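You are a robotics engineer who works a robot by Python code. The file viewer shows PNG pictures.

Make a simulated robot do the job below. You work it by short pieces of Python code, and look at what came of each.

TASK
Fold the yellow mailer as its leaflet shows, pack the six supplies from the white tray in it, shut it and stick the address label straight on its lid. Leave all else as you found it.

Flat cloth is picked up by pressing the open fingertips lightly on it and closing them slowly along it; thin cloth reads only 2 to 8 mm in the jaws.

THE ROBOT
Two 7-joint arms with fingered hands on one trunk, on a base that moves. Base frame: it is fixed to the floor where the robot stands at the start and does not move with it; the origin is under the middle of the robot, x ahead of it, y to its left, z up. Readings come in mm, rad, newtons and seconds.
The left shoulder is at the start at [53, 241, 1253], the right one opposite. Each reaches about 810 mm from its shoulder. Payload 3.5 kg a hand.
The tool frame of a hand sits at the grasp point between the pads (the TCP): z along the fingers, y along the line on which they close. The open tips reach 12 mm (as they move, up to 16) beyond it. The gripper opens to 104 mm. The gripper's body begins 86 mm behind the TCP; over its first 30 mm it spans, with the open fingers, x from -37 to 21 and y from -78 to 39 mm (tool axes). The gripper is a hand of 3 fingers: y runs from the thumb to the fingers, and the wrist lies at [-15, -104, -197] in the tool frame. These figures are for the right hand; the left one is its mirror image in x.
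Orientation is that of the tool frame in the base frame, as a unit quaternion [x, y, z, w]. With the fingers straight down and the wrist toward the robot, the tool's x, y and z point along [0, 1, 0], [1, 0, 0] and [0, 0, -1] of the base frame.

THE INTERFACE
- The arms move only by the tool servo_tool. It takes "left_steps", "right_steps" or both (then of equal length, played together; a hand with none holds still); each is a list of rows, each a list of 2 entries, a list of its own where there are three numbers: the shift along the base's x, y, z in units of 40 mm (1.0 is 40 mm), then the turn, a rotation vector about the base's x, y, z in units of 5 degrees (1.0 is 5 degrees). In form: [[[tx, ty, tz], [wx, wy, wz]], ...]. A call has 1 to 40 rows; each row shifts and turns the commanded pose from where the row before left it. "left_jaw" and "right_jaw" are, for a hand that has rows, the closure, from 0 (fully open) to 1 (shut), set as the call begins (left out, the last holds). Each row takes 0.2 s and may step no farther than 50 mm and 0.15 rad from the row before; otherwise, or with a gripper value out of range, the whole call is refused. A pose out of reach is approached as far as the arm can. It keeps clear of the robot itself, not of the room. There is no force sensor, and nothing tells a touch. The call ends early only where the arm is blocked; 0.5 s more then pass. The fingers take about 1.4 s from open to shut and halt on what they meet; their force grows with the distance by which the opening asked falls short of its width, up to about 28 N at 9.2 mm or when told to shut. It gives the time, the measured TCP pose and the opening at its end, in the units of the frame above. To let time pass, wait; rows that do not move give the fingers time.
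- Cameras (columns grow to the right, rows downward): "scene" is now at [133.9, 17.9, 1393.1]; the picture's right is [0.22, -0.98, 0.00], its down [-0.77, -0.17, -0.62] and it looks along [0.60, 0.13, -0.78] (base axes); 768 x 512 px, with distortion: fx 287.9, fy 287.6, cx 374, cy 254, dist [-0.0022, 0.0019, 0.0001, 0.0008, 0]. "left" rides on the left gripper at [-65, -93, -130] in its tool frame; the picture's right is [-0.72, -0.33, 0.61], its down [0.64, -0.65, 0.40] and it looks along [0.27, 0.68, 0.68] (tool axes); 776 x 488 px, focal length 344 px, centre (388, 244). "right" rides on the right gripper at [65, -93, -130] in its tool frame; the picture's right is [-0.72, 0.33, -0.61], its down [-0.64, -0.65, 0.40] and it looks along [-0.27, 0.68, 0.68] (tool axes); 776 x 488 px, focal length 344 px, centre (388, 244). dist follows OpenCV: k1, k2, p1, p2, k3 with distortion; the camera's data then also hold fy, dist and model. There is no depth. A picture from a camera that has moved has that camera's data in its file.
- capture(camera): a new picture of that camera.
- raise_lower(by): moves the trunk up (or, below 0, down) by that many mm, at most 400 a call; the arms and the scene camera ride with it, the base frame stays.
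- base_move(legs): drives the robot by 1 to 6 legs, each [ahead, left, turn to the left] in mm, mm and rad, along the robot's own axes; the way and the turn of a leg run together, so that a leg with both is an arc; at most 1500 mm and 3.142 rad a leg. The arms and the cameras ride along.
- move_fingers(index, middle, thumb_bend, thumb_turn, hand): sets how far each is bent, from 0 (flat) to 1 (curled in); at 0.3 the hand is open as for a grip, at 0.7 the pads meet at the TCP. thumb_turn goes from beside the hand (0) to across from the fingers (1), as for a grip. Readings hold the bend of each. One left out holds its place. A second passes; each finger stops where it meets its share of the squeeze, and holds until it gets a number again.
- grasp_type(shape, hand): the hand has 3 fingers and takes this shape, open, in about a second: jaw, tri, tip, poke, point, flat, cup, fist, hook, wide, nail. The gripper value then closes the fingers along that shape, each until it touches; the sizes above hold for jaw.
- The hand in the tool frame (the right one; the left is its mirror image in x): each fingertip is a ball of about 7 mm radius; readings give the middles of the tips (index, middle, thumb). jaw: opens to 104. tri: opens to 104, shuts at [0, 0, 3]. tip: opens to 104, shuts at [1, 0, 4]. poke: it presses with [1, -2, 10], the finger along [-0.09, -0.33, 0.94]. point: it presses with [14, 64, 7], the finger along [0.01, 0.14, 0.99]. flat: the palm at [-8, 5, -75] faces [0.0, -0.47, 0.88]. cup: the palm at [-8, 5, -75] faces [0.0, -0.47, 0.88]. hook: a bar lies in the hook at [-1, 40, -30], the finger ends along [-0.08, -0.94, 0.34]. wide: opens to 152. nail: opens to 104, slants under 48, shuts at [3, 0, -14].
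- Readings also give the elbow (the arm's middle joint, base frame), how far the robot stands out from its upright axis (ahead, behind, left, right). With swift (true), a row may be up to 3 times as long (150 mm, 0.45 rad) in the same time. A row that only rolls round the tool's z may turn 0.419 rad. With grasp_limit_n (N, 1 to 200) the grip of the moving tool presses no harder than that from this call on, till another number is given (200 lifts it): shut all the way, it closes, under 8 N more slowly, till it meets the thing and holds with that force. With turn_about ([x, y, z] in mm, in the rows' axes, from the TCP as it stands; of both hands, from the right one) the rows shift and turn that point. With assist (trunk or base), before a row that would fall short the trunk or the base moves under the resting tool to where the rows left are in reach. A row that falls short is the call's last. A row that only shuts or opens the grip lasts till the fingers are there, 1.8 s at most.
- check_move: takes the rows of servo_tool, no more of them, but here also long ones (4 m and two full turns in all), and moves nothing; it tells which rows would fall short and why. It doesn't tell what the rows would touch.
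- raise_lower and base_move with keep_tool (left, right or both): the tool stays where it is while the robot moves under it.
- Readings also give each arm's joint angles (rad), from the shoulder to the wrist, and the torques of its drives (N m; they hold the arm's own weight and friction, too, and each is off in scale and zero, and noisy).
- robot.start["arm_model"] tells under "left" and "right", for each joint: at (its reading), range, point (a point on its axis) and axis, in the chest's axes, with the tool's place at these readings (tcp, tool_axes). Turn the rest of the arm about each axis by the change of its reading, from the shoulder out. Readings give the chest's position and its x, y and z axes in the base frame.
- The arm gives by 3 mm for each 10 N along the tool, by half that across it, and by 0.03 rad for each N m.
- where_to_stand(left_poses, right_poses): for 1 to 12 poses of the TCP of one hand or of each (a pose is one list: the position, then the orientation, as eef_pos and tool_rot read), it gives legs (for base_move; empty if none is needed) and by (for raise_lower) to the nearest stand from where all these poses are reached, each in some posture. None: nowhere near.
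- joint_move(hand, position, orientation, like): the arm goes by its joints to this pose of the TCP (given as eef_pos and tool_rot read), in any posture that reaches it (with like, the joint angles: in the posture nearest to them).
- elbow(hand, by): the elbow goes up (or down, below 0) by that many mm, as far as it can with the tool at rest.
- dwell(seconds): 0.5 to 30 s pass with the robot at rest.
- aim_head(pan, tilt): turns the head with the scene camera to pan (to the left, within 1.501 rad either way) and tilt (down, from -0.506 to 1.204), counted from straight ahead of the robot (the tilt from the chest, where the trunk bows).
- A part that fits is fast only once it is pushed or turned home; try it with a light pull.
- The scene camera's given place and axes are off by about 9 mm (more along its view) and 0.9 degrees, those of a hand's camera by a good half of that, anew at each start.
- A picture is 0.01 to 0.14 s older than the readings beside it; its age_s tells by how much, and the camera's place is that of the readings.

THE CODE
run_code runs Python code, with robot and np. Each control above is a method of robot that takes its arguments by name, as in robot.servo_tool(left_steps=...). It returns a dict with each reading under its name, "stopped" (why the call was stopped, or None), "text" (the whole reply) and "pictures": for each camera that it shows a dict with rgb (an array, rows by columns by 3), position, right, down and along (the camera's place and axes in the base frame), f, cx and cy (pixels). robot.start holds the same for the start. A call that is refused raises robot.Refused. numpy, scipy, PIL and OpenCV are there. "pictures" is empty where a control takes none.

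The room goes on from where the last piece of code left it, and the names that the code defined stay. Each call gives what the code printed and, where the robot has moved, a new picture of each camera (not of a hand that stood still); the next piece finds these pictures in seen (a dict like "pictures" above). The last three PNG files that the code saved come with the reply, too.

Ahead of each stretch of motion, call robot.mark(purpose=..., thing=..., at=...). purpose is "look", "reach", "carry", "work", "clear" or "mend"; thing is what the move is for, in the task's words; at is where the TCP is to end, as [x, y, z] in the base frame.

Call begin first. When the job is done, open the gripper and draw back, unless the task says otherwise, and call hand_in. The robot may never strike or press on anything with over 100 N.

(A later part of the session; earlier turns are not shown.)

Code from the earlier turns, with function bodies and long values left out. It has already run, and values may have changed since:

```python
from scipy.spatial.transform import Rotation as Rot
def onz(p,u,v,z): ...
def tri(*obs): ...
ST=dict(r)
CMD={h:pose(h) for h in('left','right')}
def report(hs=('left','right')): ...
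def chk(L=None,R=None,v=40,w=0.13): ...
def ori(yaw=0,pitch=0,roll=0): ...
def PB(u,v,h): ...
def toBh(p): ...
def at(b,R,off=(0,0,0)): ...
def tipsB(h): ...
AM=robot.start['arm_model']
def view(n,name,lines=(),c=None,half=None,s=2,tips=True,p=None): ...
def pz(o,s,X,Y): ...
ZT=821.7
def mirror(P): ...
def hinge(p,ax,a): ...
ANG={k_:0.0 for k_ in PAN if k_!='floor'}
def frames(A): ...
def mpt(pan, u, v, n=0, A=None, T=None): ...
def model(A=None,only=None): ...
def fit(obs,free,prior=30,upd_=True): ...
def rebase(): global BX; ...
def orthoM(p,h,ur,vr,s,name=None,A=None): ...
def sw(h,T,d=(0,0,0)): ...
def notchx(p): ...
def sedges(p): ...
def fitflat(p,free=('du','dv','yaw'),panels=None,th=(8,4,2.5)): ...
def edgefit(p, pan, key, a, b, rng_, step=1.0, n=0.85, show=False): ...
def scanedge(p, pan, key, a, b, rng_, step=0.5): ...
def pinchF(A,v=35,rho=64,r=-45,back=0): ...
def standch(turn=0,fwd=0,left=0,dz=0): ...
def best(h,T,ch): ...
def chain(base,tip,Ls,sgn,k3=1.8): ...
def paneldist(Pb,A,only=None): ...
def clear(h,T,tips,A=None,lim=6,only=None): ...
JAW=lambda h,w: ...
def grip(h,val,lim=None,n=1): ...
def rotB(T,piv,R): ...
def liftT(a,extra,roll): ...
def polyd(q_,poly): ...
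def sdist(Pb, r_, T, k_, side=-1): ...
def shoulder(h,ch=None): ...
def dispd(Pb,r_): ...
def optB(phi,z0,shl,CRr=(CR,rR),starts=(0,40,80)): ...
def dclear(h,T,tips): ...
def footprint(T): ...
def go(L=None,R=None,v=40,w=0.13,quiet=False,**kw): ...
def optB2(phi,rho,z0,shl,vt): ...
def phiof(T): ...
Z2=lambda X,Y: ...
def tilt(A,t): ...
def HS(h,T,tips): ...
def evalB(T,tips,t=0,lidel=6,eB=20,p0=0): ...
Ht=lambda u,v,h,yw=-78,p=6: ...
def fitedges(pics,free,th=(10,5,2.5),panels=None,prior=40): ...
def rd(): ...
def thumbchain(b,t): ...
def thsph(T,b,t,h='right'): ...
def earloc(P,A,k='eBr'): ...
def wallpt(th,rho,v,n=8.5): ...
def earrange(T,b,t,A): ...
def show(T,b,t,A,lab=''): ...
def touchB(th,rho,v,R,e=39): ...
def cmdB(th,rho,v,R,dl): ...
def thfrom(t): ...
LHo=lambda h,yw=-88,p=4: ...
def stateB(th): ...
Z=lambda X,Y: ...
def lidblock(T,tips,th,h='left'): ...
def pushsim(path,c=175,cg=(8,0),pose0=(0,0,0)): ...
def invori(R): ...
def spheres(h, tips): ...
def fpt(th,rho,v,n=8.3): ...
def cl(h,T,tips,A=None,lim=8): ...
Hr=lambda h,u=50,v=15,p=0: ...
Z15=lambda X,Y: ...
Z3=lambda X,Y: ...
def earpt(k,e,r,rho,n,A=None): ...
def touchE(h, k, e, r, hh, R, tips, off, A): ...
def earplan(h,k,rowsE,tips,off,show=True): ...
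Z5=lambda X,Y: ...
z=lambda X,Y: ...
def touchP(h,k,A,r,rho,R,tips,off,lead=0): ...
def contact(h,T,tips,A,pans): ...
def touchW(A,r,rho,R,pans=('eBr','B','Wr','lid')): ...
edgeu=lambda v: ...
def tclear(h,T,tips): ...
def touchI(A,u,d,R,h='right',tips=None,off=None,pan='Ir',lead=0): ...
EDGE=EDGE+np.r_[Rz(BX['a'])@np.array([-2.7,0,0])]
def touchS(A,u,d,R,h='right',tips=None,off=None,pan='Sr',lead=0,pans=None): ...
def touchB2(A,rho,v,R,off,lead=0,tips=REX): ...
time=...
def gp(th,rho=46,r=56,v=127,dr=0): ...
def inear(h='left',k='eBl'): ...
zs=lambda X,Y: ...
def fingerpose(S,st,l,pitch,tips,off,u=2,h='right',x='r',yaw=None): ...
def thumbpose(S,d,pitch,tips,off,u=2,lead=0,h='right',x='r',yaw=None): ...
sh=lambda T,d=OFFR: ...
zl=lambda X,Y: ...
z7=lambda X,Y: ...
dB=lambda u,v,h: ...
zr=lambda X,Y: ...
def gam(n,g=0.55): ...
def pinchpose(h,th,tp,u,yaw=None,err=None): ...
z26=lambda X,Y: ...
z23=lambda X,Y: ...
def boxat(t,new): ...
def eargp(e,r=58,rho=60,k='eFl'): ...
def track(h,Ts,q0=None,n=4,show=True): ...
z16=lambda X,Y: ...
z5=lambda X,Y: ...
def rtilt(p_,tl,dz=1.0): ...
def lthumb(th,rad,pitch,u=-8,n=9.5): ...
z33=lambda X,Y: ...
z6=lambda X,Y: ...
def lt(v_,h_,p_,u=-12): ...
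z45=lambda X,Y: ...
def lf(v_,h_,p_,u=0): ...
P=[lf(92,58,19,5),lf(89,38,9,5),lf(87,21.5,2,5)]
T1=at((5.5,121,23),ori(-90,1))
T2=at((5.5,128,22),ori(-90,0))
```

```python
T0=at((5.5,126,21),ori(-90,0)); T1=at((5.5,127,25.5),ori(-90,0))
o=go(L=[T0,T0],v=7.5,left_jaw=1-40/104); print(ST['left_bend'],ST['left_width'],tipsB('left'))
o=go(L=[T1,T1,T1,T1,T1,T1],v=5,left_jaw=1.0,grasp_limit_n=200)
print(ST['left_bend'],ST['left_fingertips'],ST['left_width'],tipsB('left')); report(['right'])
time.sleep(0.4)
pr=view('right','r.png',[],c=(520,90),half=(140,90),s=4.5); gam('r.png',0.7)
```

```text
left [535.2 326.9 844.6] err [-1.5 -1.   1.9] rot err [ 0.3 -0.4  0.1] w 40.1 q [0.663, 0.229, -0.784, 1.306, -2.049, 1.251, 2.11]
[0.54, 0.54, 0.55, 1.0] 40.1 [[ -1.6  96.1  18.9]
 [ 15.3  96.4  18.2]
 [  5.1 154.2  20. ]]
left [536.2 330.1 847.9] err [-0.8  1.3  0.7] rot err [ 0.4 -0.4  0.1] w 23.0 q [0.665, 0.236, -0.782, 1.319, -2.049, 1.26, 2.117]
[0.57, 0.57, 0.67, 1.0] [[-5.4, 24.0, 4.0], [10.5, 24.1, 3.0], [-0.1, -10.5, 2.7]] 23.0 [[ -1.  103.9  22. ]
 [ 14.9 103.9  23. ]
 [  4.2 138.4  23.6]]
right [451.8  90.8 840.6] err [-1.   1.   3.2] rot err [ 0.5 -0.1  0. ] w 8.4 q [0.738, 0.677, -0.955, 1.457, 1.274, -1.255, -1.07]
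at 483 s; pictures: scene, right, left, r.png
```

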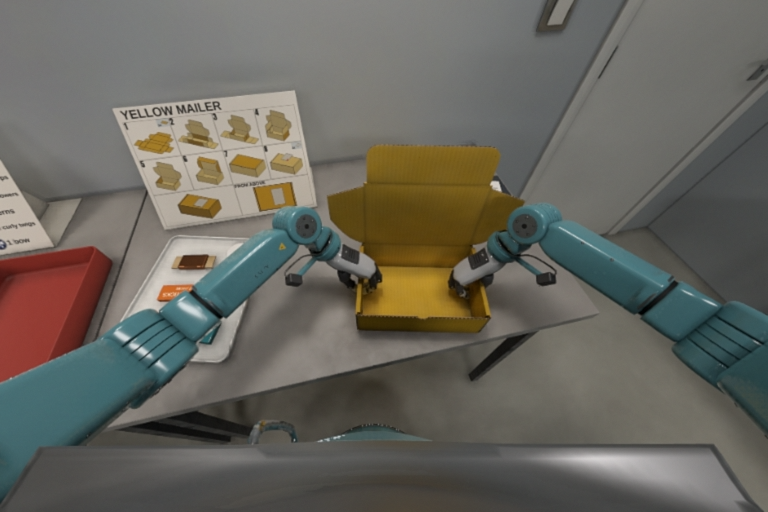

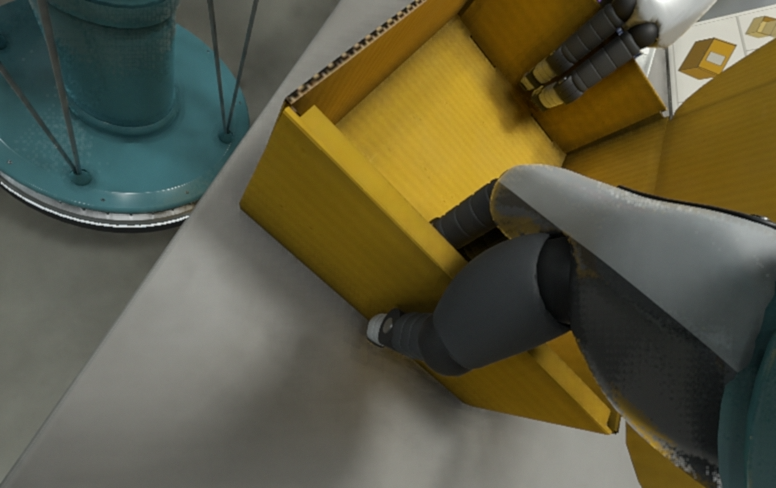

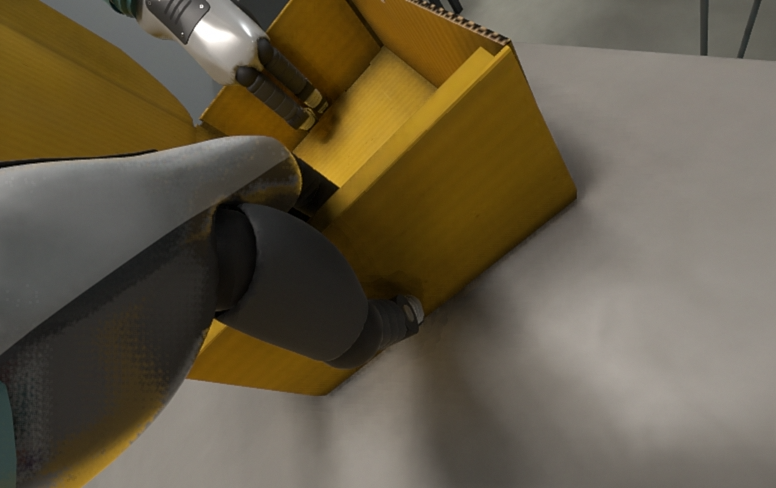

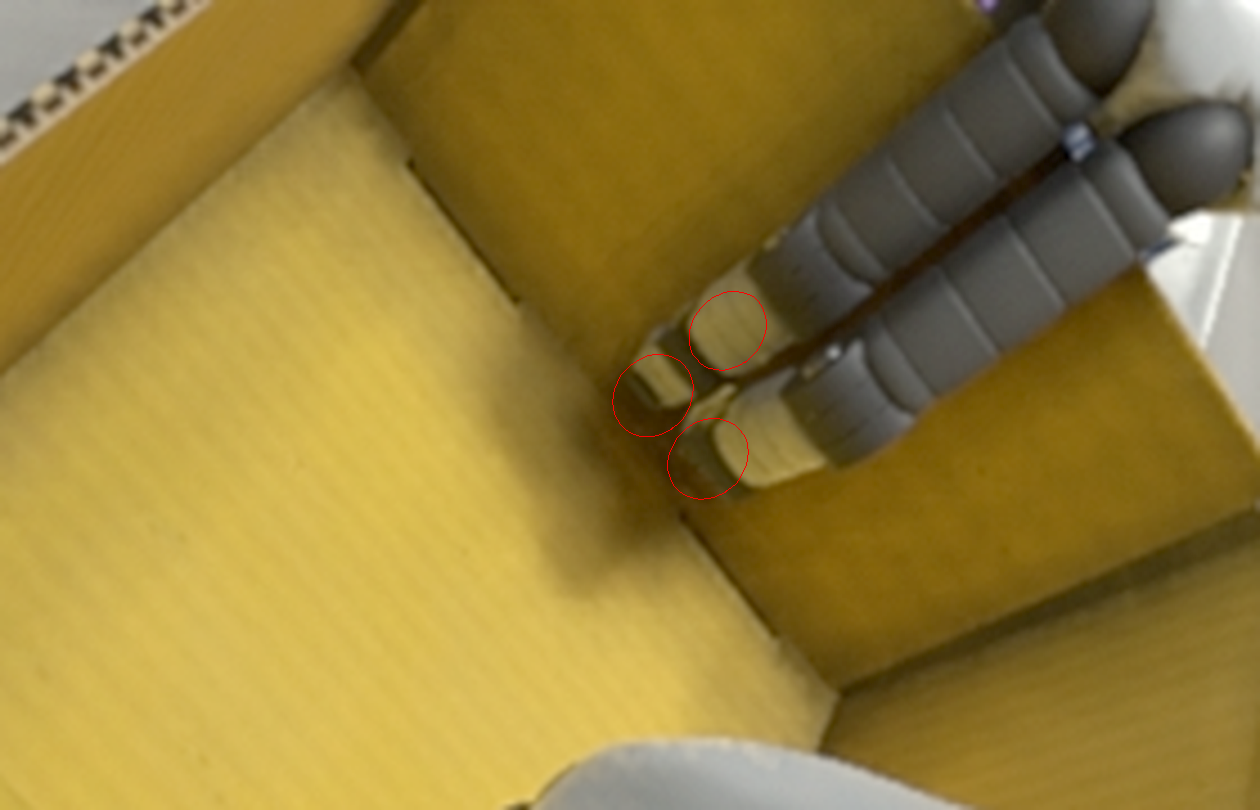

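```python
T2=at((5.5,127,18.5),ori(-90,0))
o=go(L=[T2,T2],v=2.5)
print(ST['left_bend'],ST['left_fingertips'],ST['left_width'],tipsB('left')); report(['right'])
time.sleep(0.4)
pr=view('right','r.png',[],c=(520,90),half=(140,90),s=4.5); gam('r.png',0.7)
pl=view('left','l.png',[],c=(330,110),half=(140,90),s=4.5); gam('l.png',0.7)
```

```text
left [537.6 331.5 844.1] err [0.6 2.7 3.9] rot err [ 0.4 -0.5  0.4] w 15.7 q [0.663, 0.237, -0.78, 1.307, -2.047, 1.253, 2.107]
[0.66, 0.66, 0.69, 1.0] [[-5.9, 15.4, 2.2], [11.2, 16.7, 0.8], [0.3, -4.0, 1.7]] 15.7 [[ -0.6 114.3  20. ]
 [ 16.5 113.1  21.5]
 [  5.4 133.7  20.7]]
right [451.2  88.5 838.9] err [-1.6 -1.3  1.5] rot err [ 0.4 -0.2 -0. ] w 8.4 q [0.738, 0.681, -0.953, 1.452, 1.276, -1.255, -1.075]
at 484 s; pictures: scene, r.png, l.png
```

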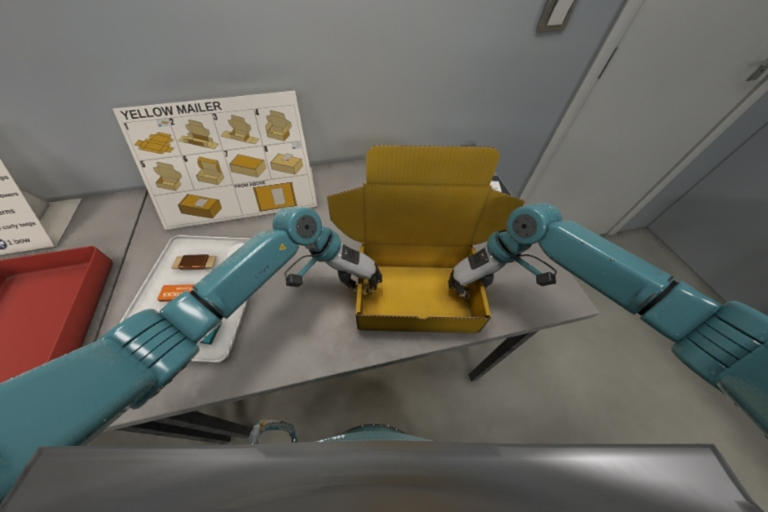

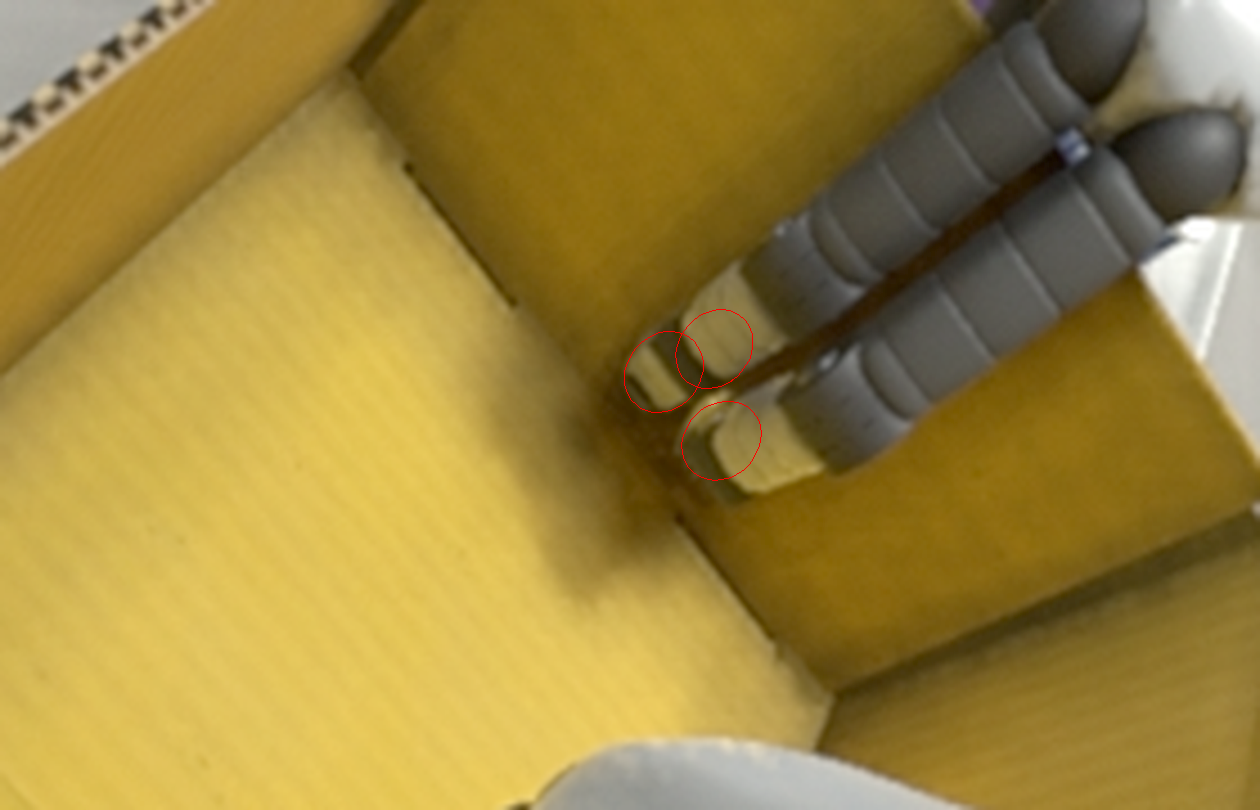

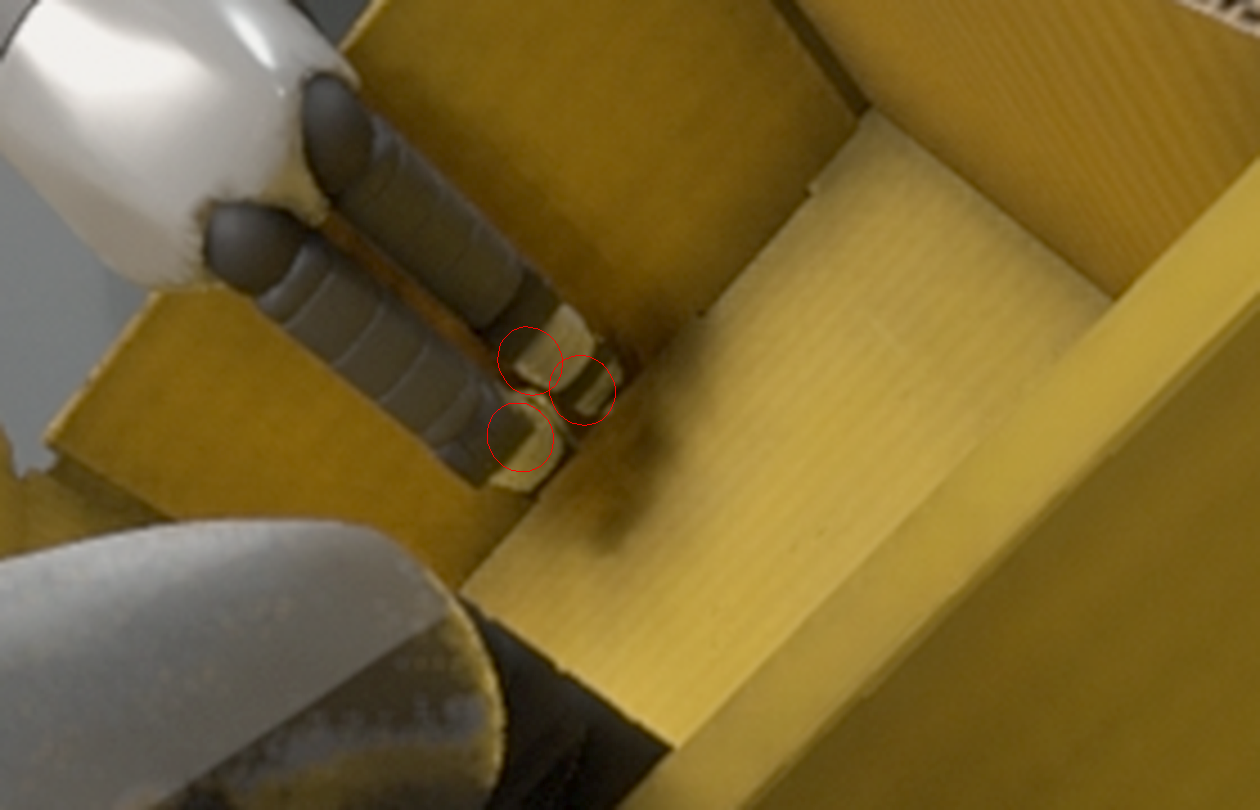

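```python
cL=CMD['left']; cR=CMD['right']
TLo=(cL[0]+dB(0,-2,3),cL[1]); TRo=(cR[0]+dB(0,2,3),Rot.from_rotvec(dB(1,0,0)*np.radians(10)).as_matrix()@cR[1])
robot.mark(purpose='clear',thing='inner walls of the mailer',at=TLo[0].tolist())
o=go(L=[cL,TLo,TLo,TLo],R=[cR,TRo,TRo,TRo],v=5,w=0.09,left_jaw=0.68,right_jaw=0.68)
time.sleep(0.7); print(tipsB('left'),tipsB('right'))
pr=view('right','r.png',[],c=(520,120),half=(140,120),s=4.5); gam('r.png',0.7)
pl=view('left','l.png',[],c=(330,110),half=(140,90),s=4.5); gam('l.png',0.7)
ps=view('scene','s.png',[],c=(420,290),half=(100,60),s=6)
```

```text
left [535.7 327.5 844.1] err [-0.6  0.5  0.9] rot err [ 0.3 -0.4  0. ] w 33.8 q [0.665, 0.227, -0.787, 1.304, -2.051, 1.25, 2.112]
right [453.1  92.2 842.2] err [-0.3  0.5  1.8] rot err [-0.4 -0.3  0.2] w 34.8 q [0.684, 0.705, -0.873, 1.412, 1.438, -1.203, -1.234]
[[ -1.2 101.2  18. ]
 [ 15.8 101.2  17.8]
 [  4.2 150.3  20.3]] [[  -0.1 -100.8   13.7]
 [  16.5  -99.7   14.9]
 [   7.  -149.2   19.6]]
at 486 s; pictures: scene, right, left, r.png, l.png, s.png
```

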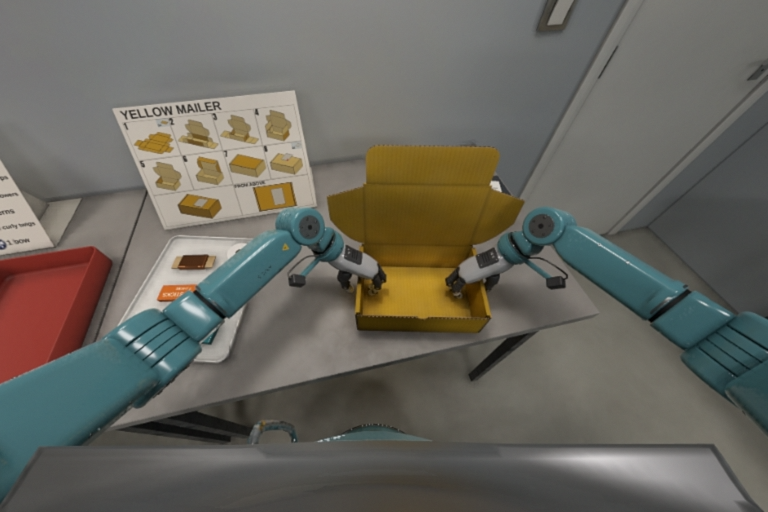

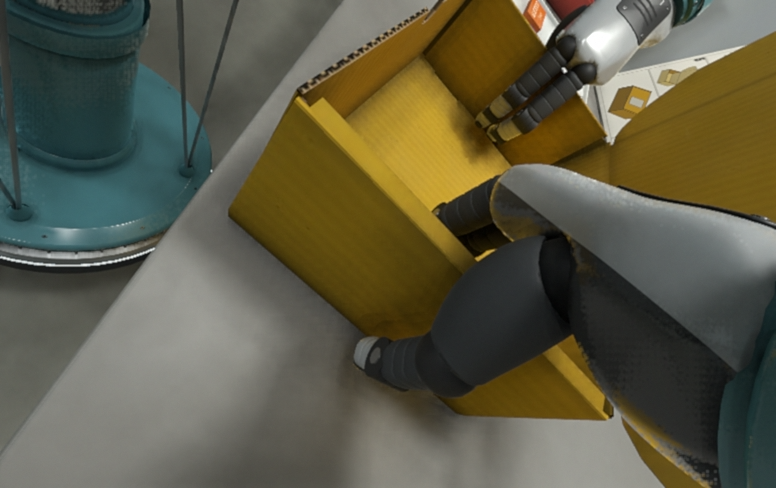

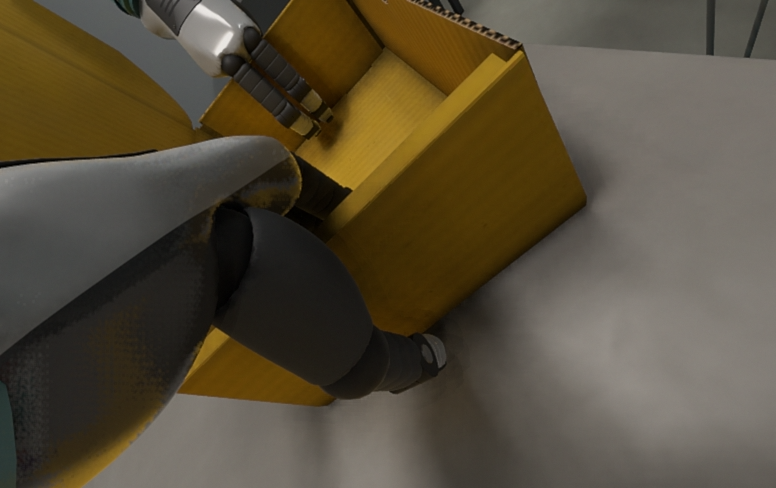

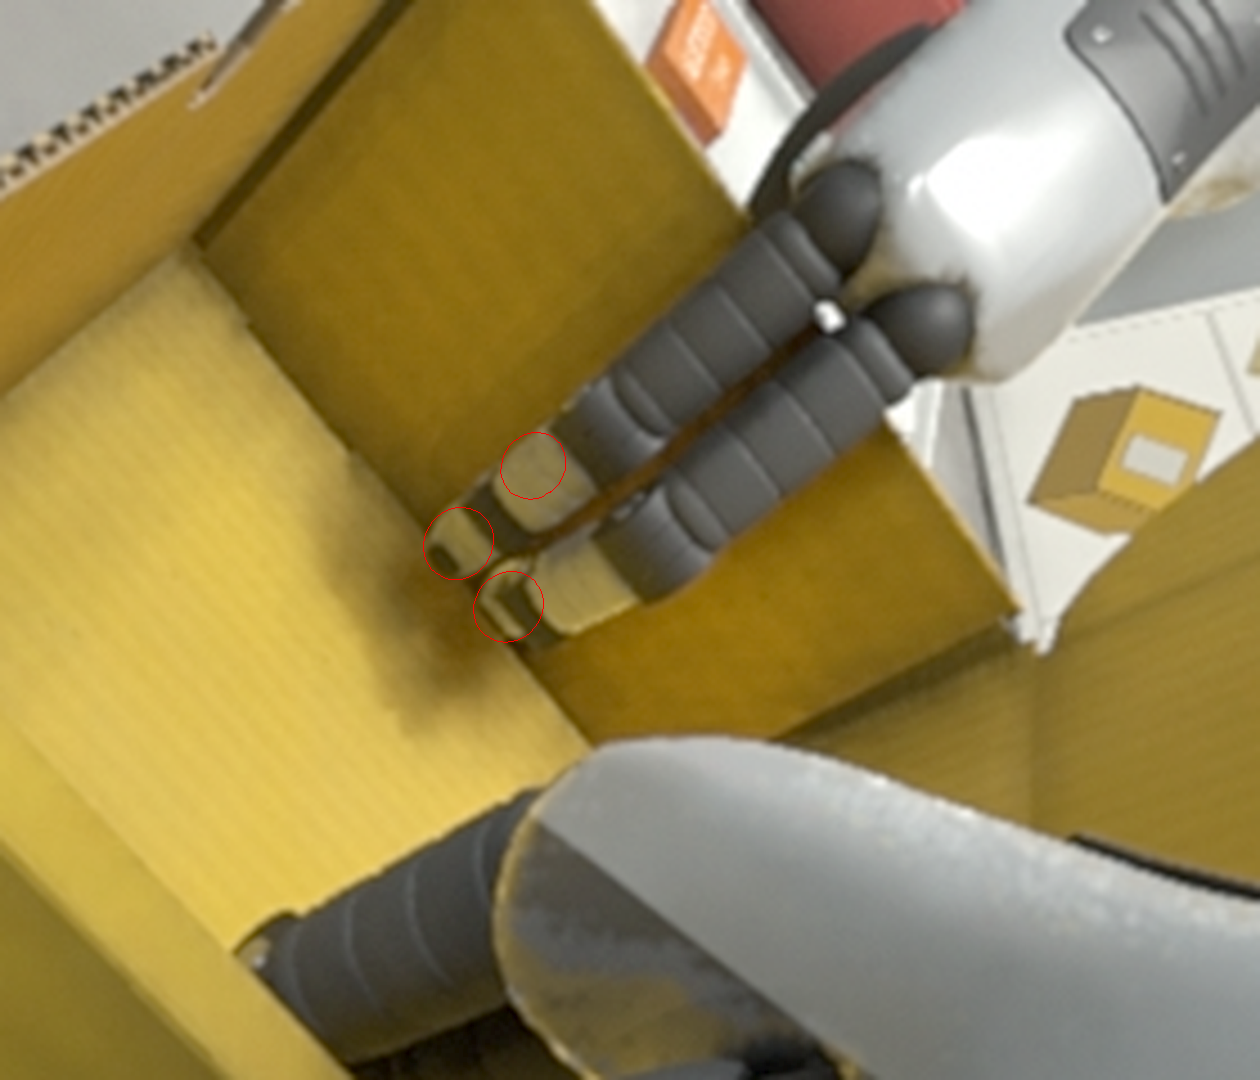

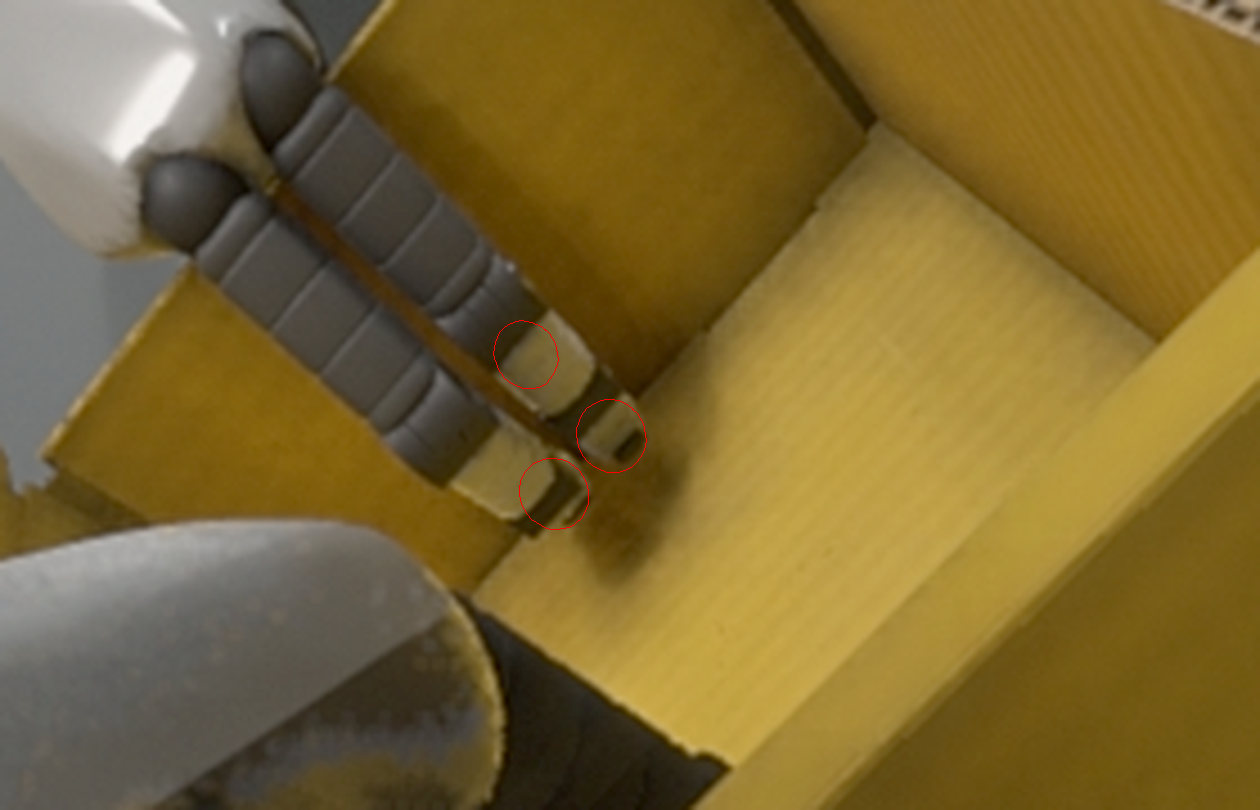

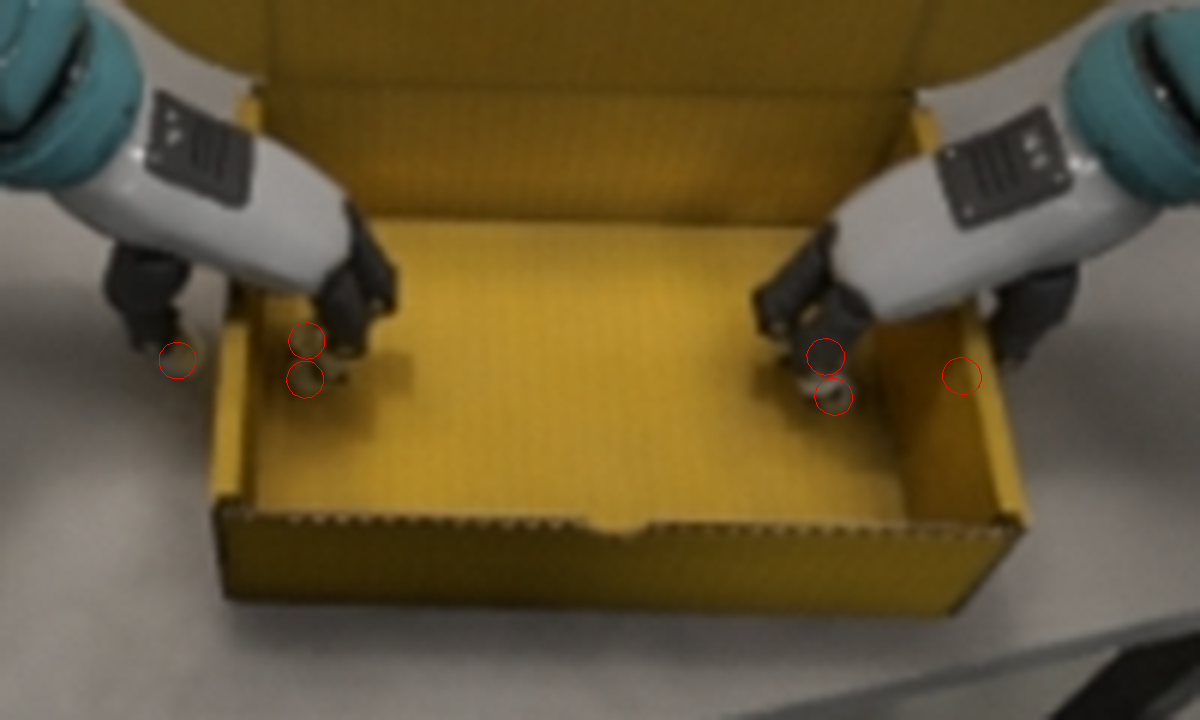

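```python
L1=at((3,130,112),ori(-90,0)); L2=at((0,300,135),ori(-90,0))
R1=at((3,-130,112),ori(90,0)); R2=at((-10,-215,135),ori(90,10))
o=chk(L=[L1,L2],R=[R1,R2],v=35)
if 'every row' in o['text']:
    robot.mark(purpose='reach',thing='supplies in the white tray',at=L2[0].tolist())
    o=go(L=[L1,L2],R=[R1,R2],v=[28,35])
    time.sleep(0.3)
    ps=view('scene','s.png',[],c=(300,290),half=(210,100),s=3.2,tips=False)
```

```text
every row is in reach
left fingertips at the last pose, as now bent (base frame): [[576.0, 473.0, 954.0], [592.0, 467.0, 954.0], [599.0, 517.0, 955.0]]
right fingertips at the last pose, as now bent (base frame): [[409.0, 37.0, 958.0], [425.0, 31.0, 959.0], [397.0, -10.0, 951.0]]
left [589.9 495.5 958. ] err [-0.6  2.   1.3] rot err [ 0.1 -0.4  0.1] w 33.8 q [0.668, 0.646, -0.517, 1.625, -1.735, 1.553, 2.075]
right [404.7  13.6 958.7] err [-1.7  1.2  2. ] rot err [-0.2 -0.3  0.1] w 33.8 q [0.578, 1.021, -0.571, 1.525, 1.897, -1.356, -1.393]
at 489 s; pictures: scene, right, left, s.png
```

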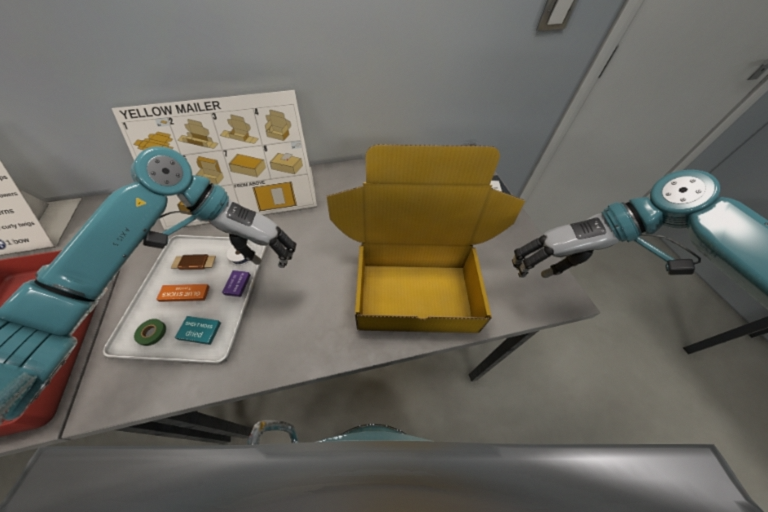

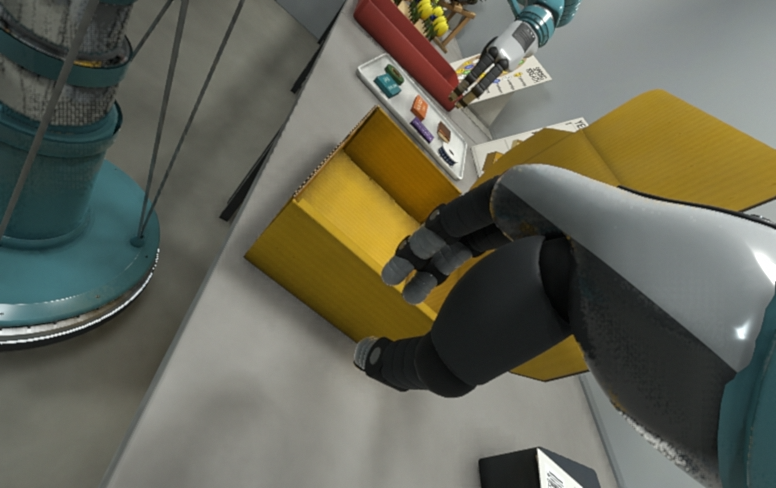

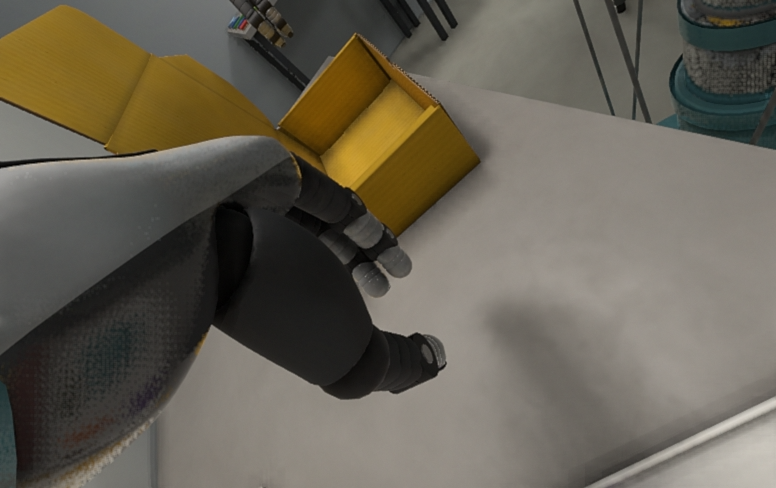

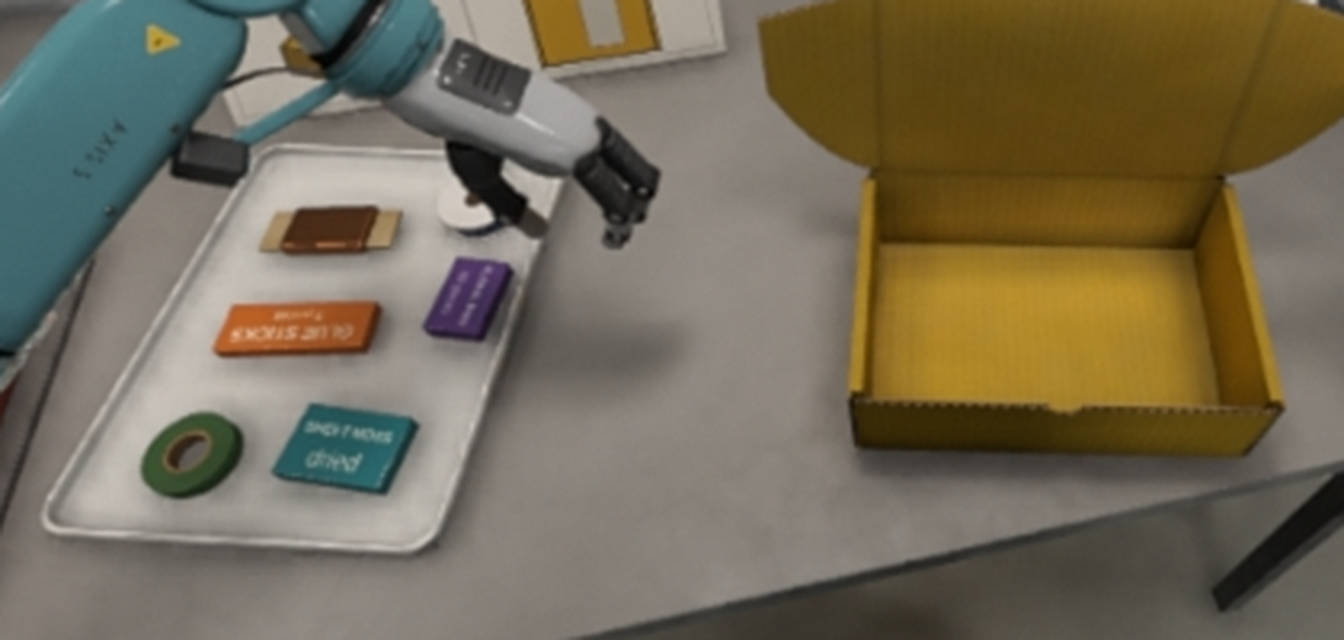

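```python
ps=view('scene','s.png',[],c=(190,298),half=(70,62),s=9,tips=False)
pr=view('right','r.png',[],c=(415,115),half=(55,60),s=10,tips=False)
view('scene','s2.png',[],c=(425,285),half=(80,55),s=8,tips=False,p=ps)
```

```text
at 489 s; pictures: s.png, r.png, s2.png
```

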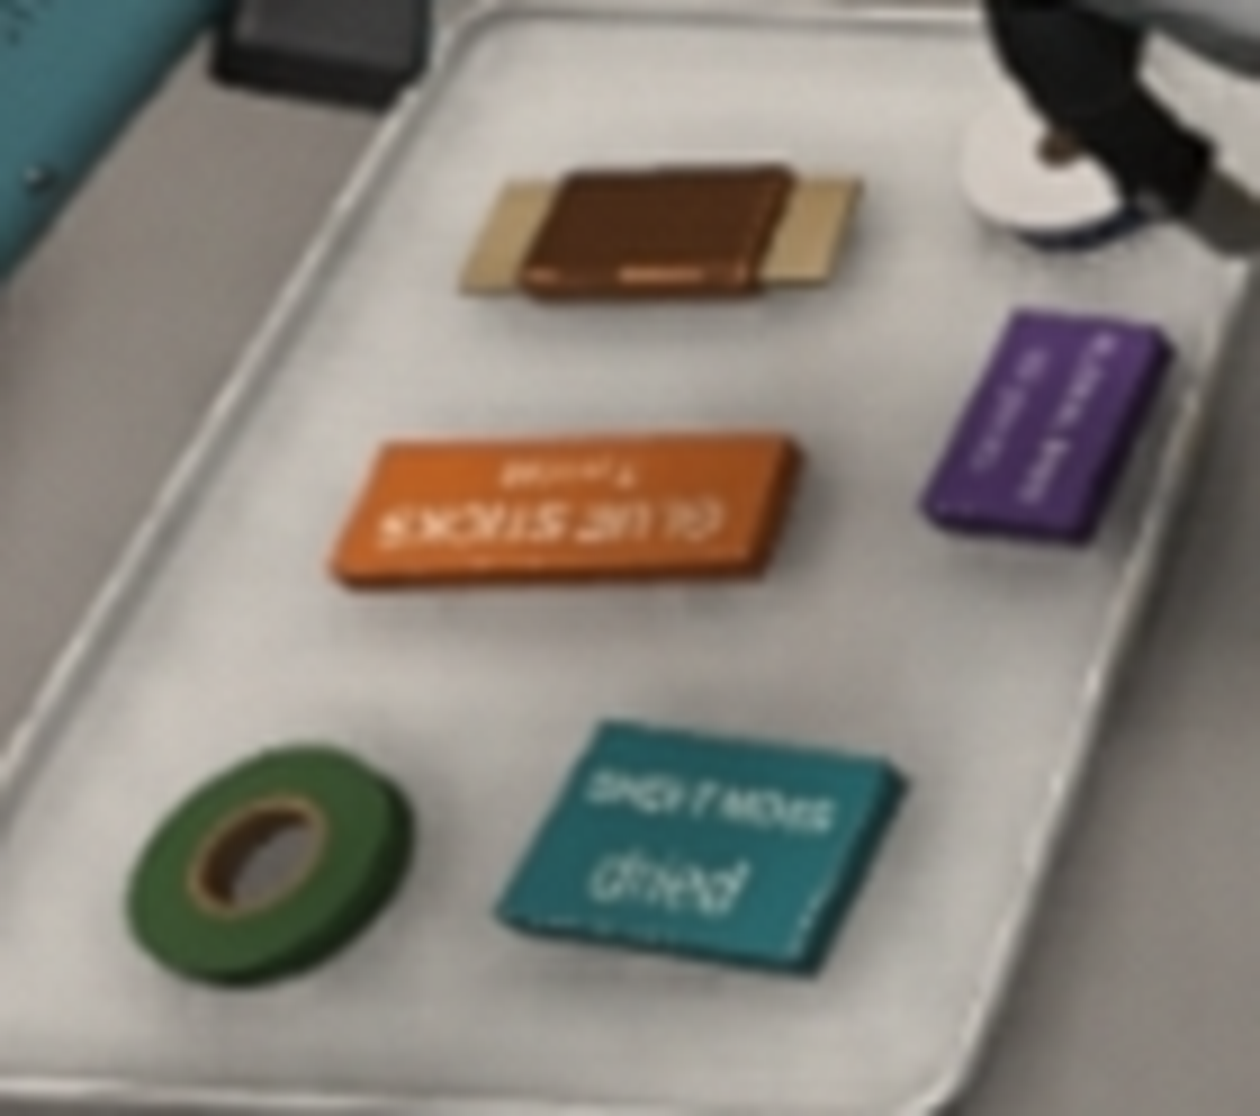

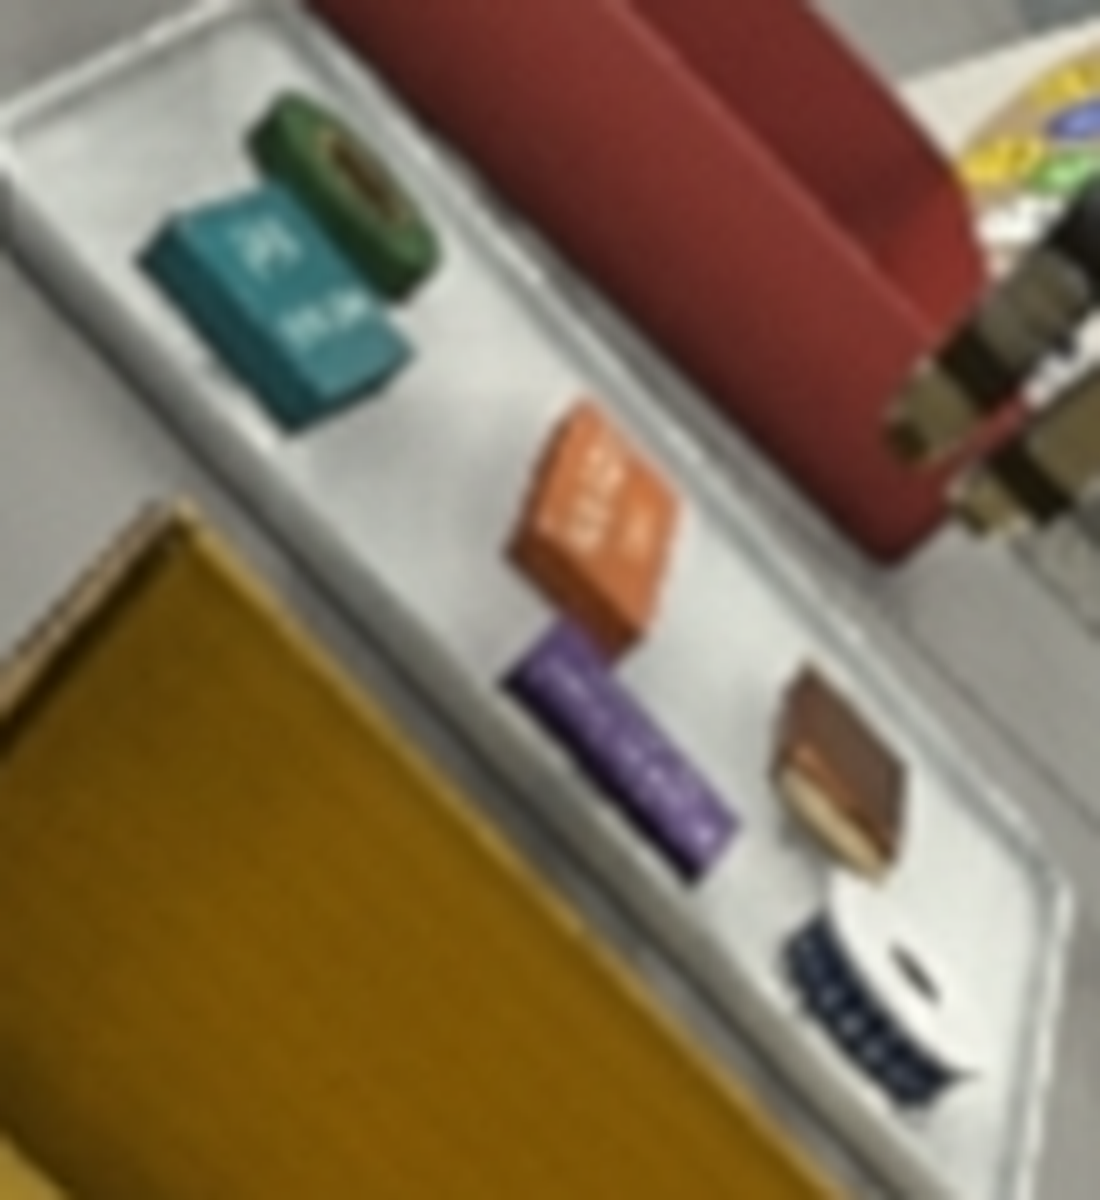

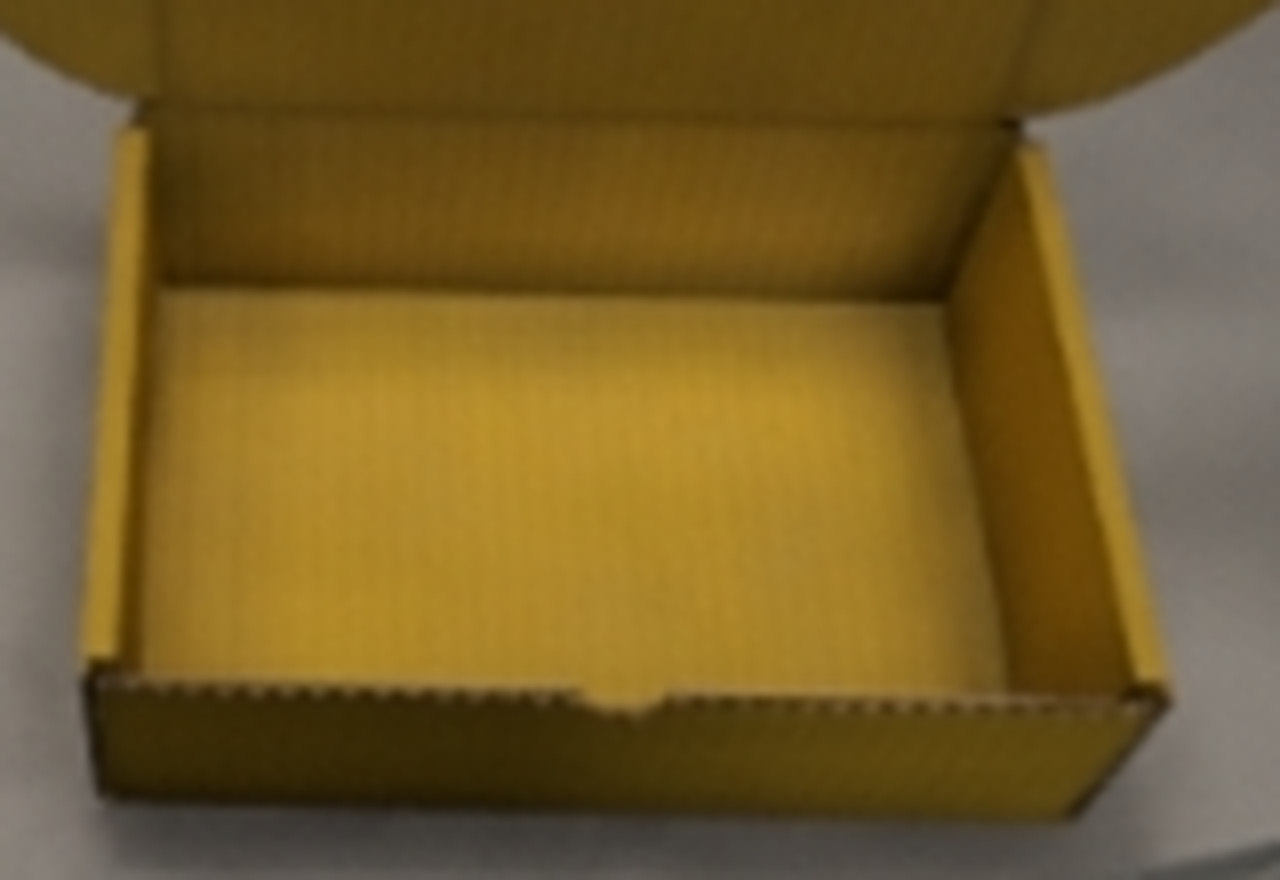

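```python
z8=lambda X,Y: pz((345,230),8,X,Y); z9=lambda X,Y: pz((120,236),9,X,Y); z10=lambda X,Y: pz((360,55),10,X,Y)
ANG.update(Sl=90,Sr=90,stl=88,str=88,Il=92,Ir=92,eFl=90,eFr=90,eBl=90,eBr=90)
obs=[(ps,z8(98,680),('F',-168,128)),(ps,z8(1145,703),('F',-168,-128)),(ps,z8(100,798),('floor',-85,131)),(ps,z8(1074,822),('floor',-85,-131)),(ps,z8(138,100),('B',168,128)),(ps,z8(1022,122),('B',168,-128)),
(ps,z8(86,672),('Sl',-86,215)),(ps,z8(1171,698),('Sr',-86,-215)),(ps,z8(162,289),('floor',85,122,0.85)),(ps,z8(944,302),('floor',85,-122,0.85)),(ps,z8(622,716),('F',-157,0)),
(ps,(366.3,183.0),('lid',332,120)),(ps,(492.5,183.3),('lid',332,-120))]
fit(obs[:-2],['du','dv','yaw','F','B'],prior=100); ANG['dh']=1.0; rebase(); E=toBh(EDGE)
for nm,a,b in(('teal NE top',(888,760),(318,392)),('teal SE top',(797,950),(178,215)),('teal NW top',(603,720),(412,352)),('teal NE bot',(910,785),(290,437)),('teal SE bot',(818,976),(137,260)),
 ('orange NE',(783,431),(642,632)),('orange SE',(748,553),(533,520)),('orange NW',(385,441),(682,505)),('orange SW',(331,566),(585,398)),('orange SE bot',(765,577),(505,552)),
 ('purple NW',(1015,309),(740,825)),('purple SW',(921,505),(565,620)),('purple NE',(1155,322),(706,860)),('purple SE',(1073,520),(522,668)),
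 ('wire NW',(570,170),(906,768)),('wire SW',(521,275),(808,660)),('spool',(1060,146),(916,972)),('ring',(258,855),(360,180))):
    X,r=tri((ps,*z9(*a)),(pr,*z10(*b))); print(nm,toBh(X).round(1),r)
```

```text
{'du': 1.4, 'dv': -3.0, 'yaw': 0.2, 'F': 88.7, 'B': 84.6} res [0.  1.5 0.3 0.9 0.3 0.5 0.3 0.4 1.  0.8 0.7]
{'o': array([489.11, 207.95,   0.  ]), 'a': -19.59491023126764}
teal NE top [-80.3 428.2  17.2] [3.3, 3.3]
teal SE top [-125.8  432.6   19.1] [2.1, 2.1]
teal NW top [-71.  501.3  16.3] [2.7, 2.7]
teal NE bot [-79.9 428.1   5.5] [1.6, 1.6]
teal SE bot [-126.8  433.5    5.8] [1.6, 1.6]
orange NE [  9.3 487.4  15.9] [3.2, 3.2]
orange SE [-26.3 482.9  16.3] [3.4, 3.4]
orange NW [  4.7 590.2  15.1] [2.6, 2.6]
orange SW [-31.4 586.8  15.9] [2.4, 2.4]
orange SE bot [-26.6 483.3   6. ] [2.3, 2.3]
purple NW [ 48.8 439.   16.3] [2.5, 2.5]
purple SW [-10.3 444.1  17.1] [1.9, 1.9]
purple NE [ 43.1 398.8  18.7] [3.4, 3.4]
purple SE [-13.1 404.8  15.6] [2.2, 2.2]
wire NW [ 91.4 577.9  15.6] [2.7, 2.7]
wire SW [ 54.  574.9  17. ] [3.8, 3.8]
spool [100.3 440.5  21.8] [1.6, 1.6]
ring [-106.   568.7   15.7] [2.4, 2.4]
at 489 s; pictures: none, as the robot has not moved
```

```python
def rect(pts,h):
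    Q=np.array([toBh(onz(ps,*z9(*p_),ZT+h))[:2] for p_ in pts]); c=Q.mean(0); e1=(Q[1]-Q[0]+Q[2]-Q[3])/2; e2=(Q[3]-Q[0]+Q[2]-Q[1])/2
    print(c.round(1),'along v',np.linalg.norm(e1).round(1),'ang',np.degrees(np.arctan2(e1[0],-e1[1])).round(1),'along u',np.linalg.norm(e2).round(1),'ang',np.degrees(np.arctan2(-e2[1],-e2[0])).round(1)); return c
IT={}
for nm,pts,h in(('teal',[(603,720),(888,760),(797,950),(494,912)],18),('orange',[(385,441),(783,431),(748,553),(331,566)],17),('purple',[(1015,309),(1155,322),(1073,520),(921,505)],17),('wire',[(568,170),(790,164),(752,272),(521,276)],16),('card',[(507,181),(862,177),(826,283),(459,293)],10)):
    print(nm,end=' '); IT[nm]=rect(pts,h)
for nm,c_,e_,h in(('ring',(258,855),[(126,890),(300,742),(392,812),(215,968)],16),('spool',(1060,146),[(961,175),(1040,231),(1100,220)],22)):
    c=toBh(onz(ps,*z9(*c_),ZT+h))[:2]; IT[nm]=c; print(nm,c.round(1),[np.linalg.norm(toBh(onz(ps,*z9(*p_),ZT+h))[:2]-c).round(1) for p_ in e_])
print('rim',[toBh(onz(ps,*z9(*p_),ZT+20)).round() for p_ in((1250,270),(1100,690),(970,1070),(500,1100),(0,810),(250,370),(450,30),(800,17))])
for nm in('teal','orange','purple','wire','ring','spool'):
    for yw in(-90,-45,0):
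        T=at((*IT[nm],14),ori(yw,0)); q,e=track('left',[T],n=8,show=False); lo,hi=np.array(AM['left']['range']).T
        print(nm,yw,sw('left',T)[0],q.round(2),round(e,3))
```

```text
teal [-96.4 467.8] along v 73.0 ang -6.0 along u 47.1 ang -6.6
orange [ -8.3 537.1] along v 102.8 ang 3.4 along u 35.8 ang 5.7
purple [ 20.  422.5] along v 39.5 ang -4.6 along u 59.8 ang -4.5
wire [ 78.3 547.5] along v 61.8 ang 3.1 along u 35.9 ang 3.9
card [ 78.1 548.9] along v 99.2 ang 2.9 along u 36.7 ang 4.4
ring [-103.6  569.6] [np.float64(28.1), np.float64(28.3), np.float64(28.8), np.float64(26.8)]
spool [102.  440.9] [np.float64(26.5), np.float64(28.8), np.float64(30.8)]
rim [array([ 64., 378.,  20.]), array([-59., 383.,  20.]), array([-150.,  385.,   20.]), array([-159.,  486.,   20.]), array([-96., 632.,  20.]), array([ 25., 633.,  20.]), array([140., 631.,  20.]), array([148., 532.,  20.])]
teal -90 476 [ 0.69  1.17 -1.17  1.42 -1.1   1.03  1.39] 0.0
teal -45 417 [ 0.61  1.37 -1.3   1.74 -1.28  0.33  2.23] 0.0
teal 0 360 [-0.12 -0.02  0.56  2.01 -2.72  1.29  2.57] 0.0
orange -90 574 [ 1.01  0.8  -1.3   0.53 -1.01  1.4   1.02] 0.0
orange -45 510 [ 0.76  1.15 -1.21  1.21 -0.99  0.68  1.85] 0.0
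orange 0 446 [ 0.15  0.25  0.48  1.6  -2.65  1.21  2.62] 0.0
purple -90 543 [ 0.99  0.79 -1.29  0.94 -1.12  1.17  1.39] 0.0
purple -45 474 [ 0.9   1.04 -1.38  1.44 -1.42  0.51  2.42] 0.0
purple 0 421 [ 0.13  0.18  0.17  1.73 -2.86  1.17  2.96] 0.0
wire -90 644 [ 1.11  0.65 -1.2   0.33 -1.15  1.47  1.03] 0.3
wire -45 575 [ 0.98  0.76 -1.15  0.51 -1.03  0.97  1.65] 0.0
wire 0 511 [ 0.42  0.4   0.23  1.2  -2.6   1.05  2.71] 0.0
ring -90 532 [ 0.74  1.17 -1.19  1.04 -0.95  1.25  1.06] 0.0
ring -45 476 [ 0.41  1.4  -1.07  1.43 -0.71  0.57  1.58] 0.0
ring 0 411 [-0.09  0.24  0.68  1.78 -2.47  1.26  2.5 ] 0.0
spool -90 617 [ 1.18  0.35 -1.24  0.03 -1.14  1.43  1.02] 0.171
spool -45 545 [ 1.02  0.78 -1.34  0.92 -1.17  0.71  2.07] 0.0
spool 0 490 [ 0.42  0.21  0.12  1.34 -2.85  1.08  2.92] 0.0
at 489 s; pictures: none, as the robot has not moved
```

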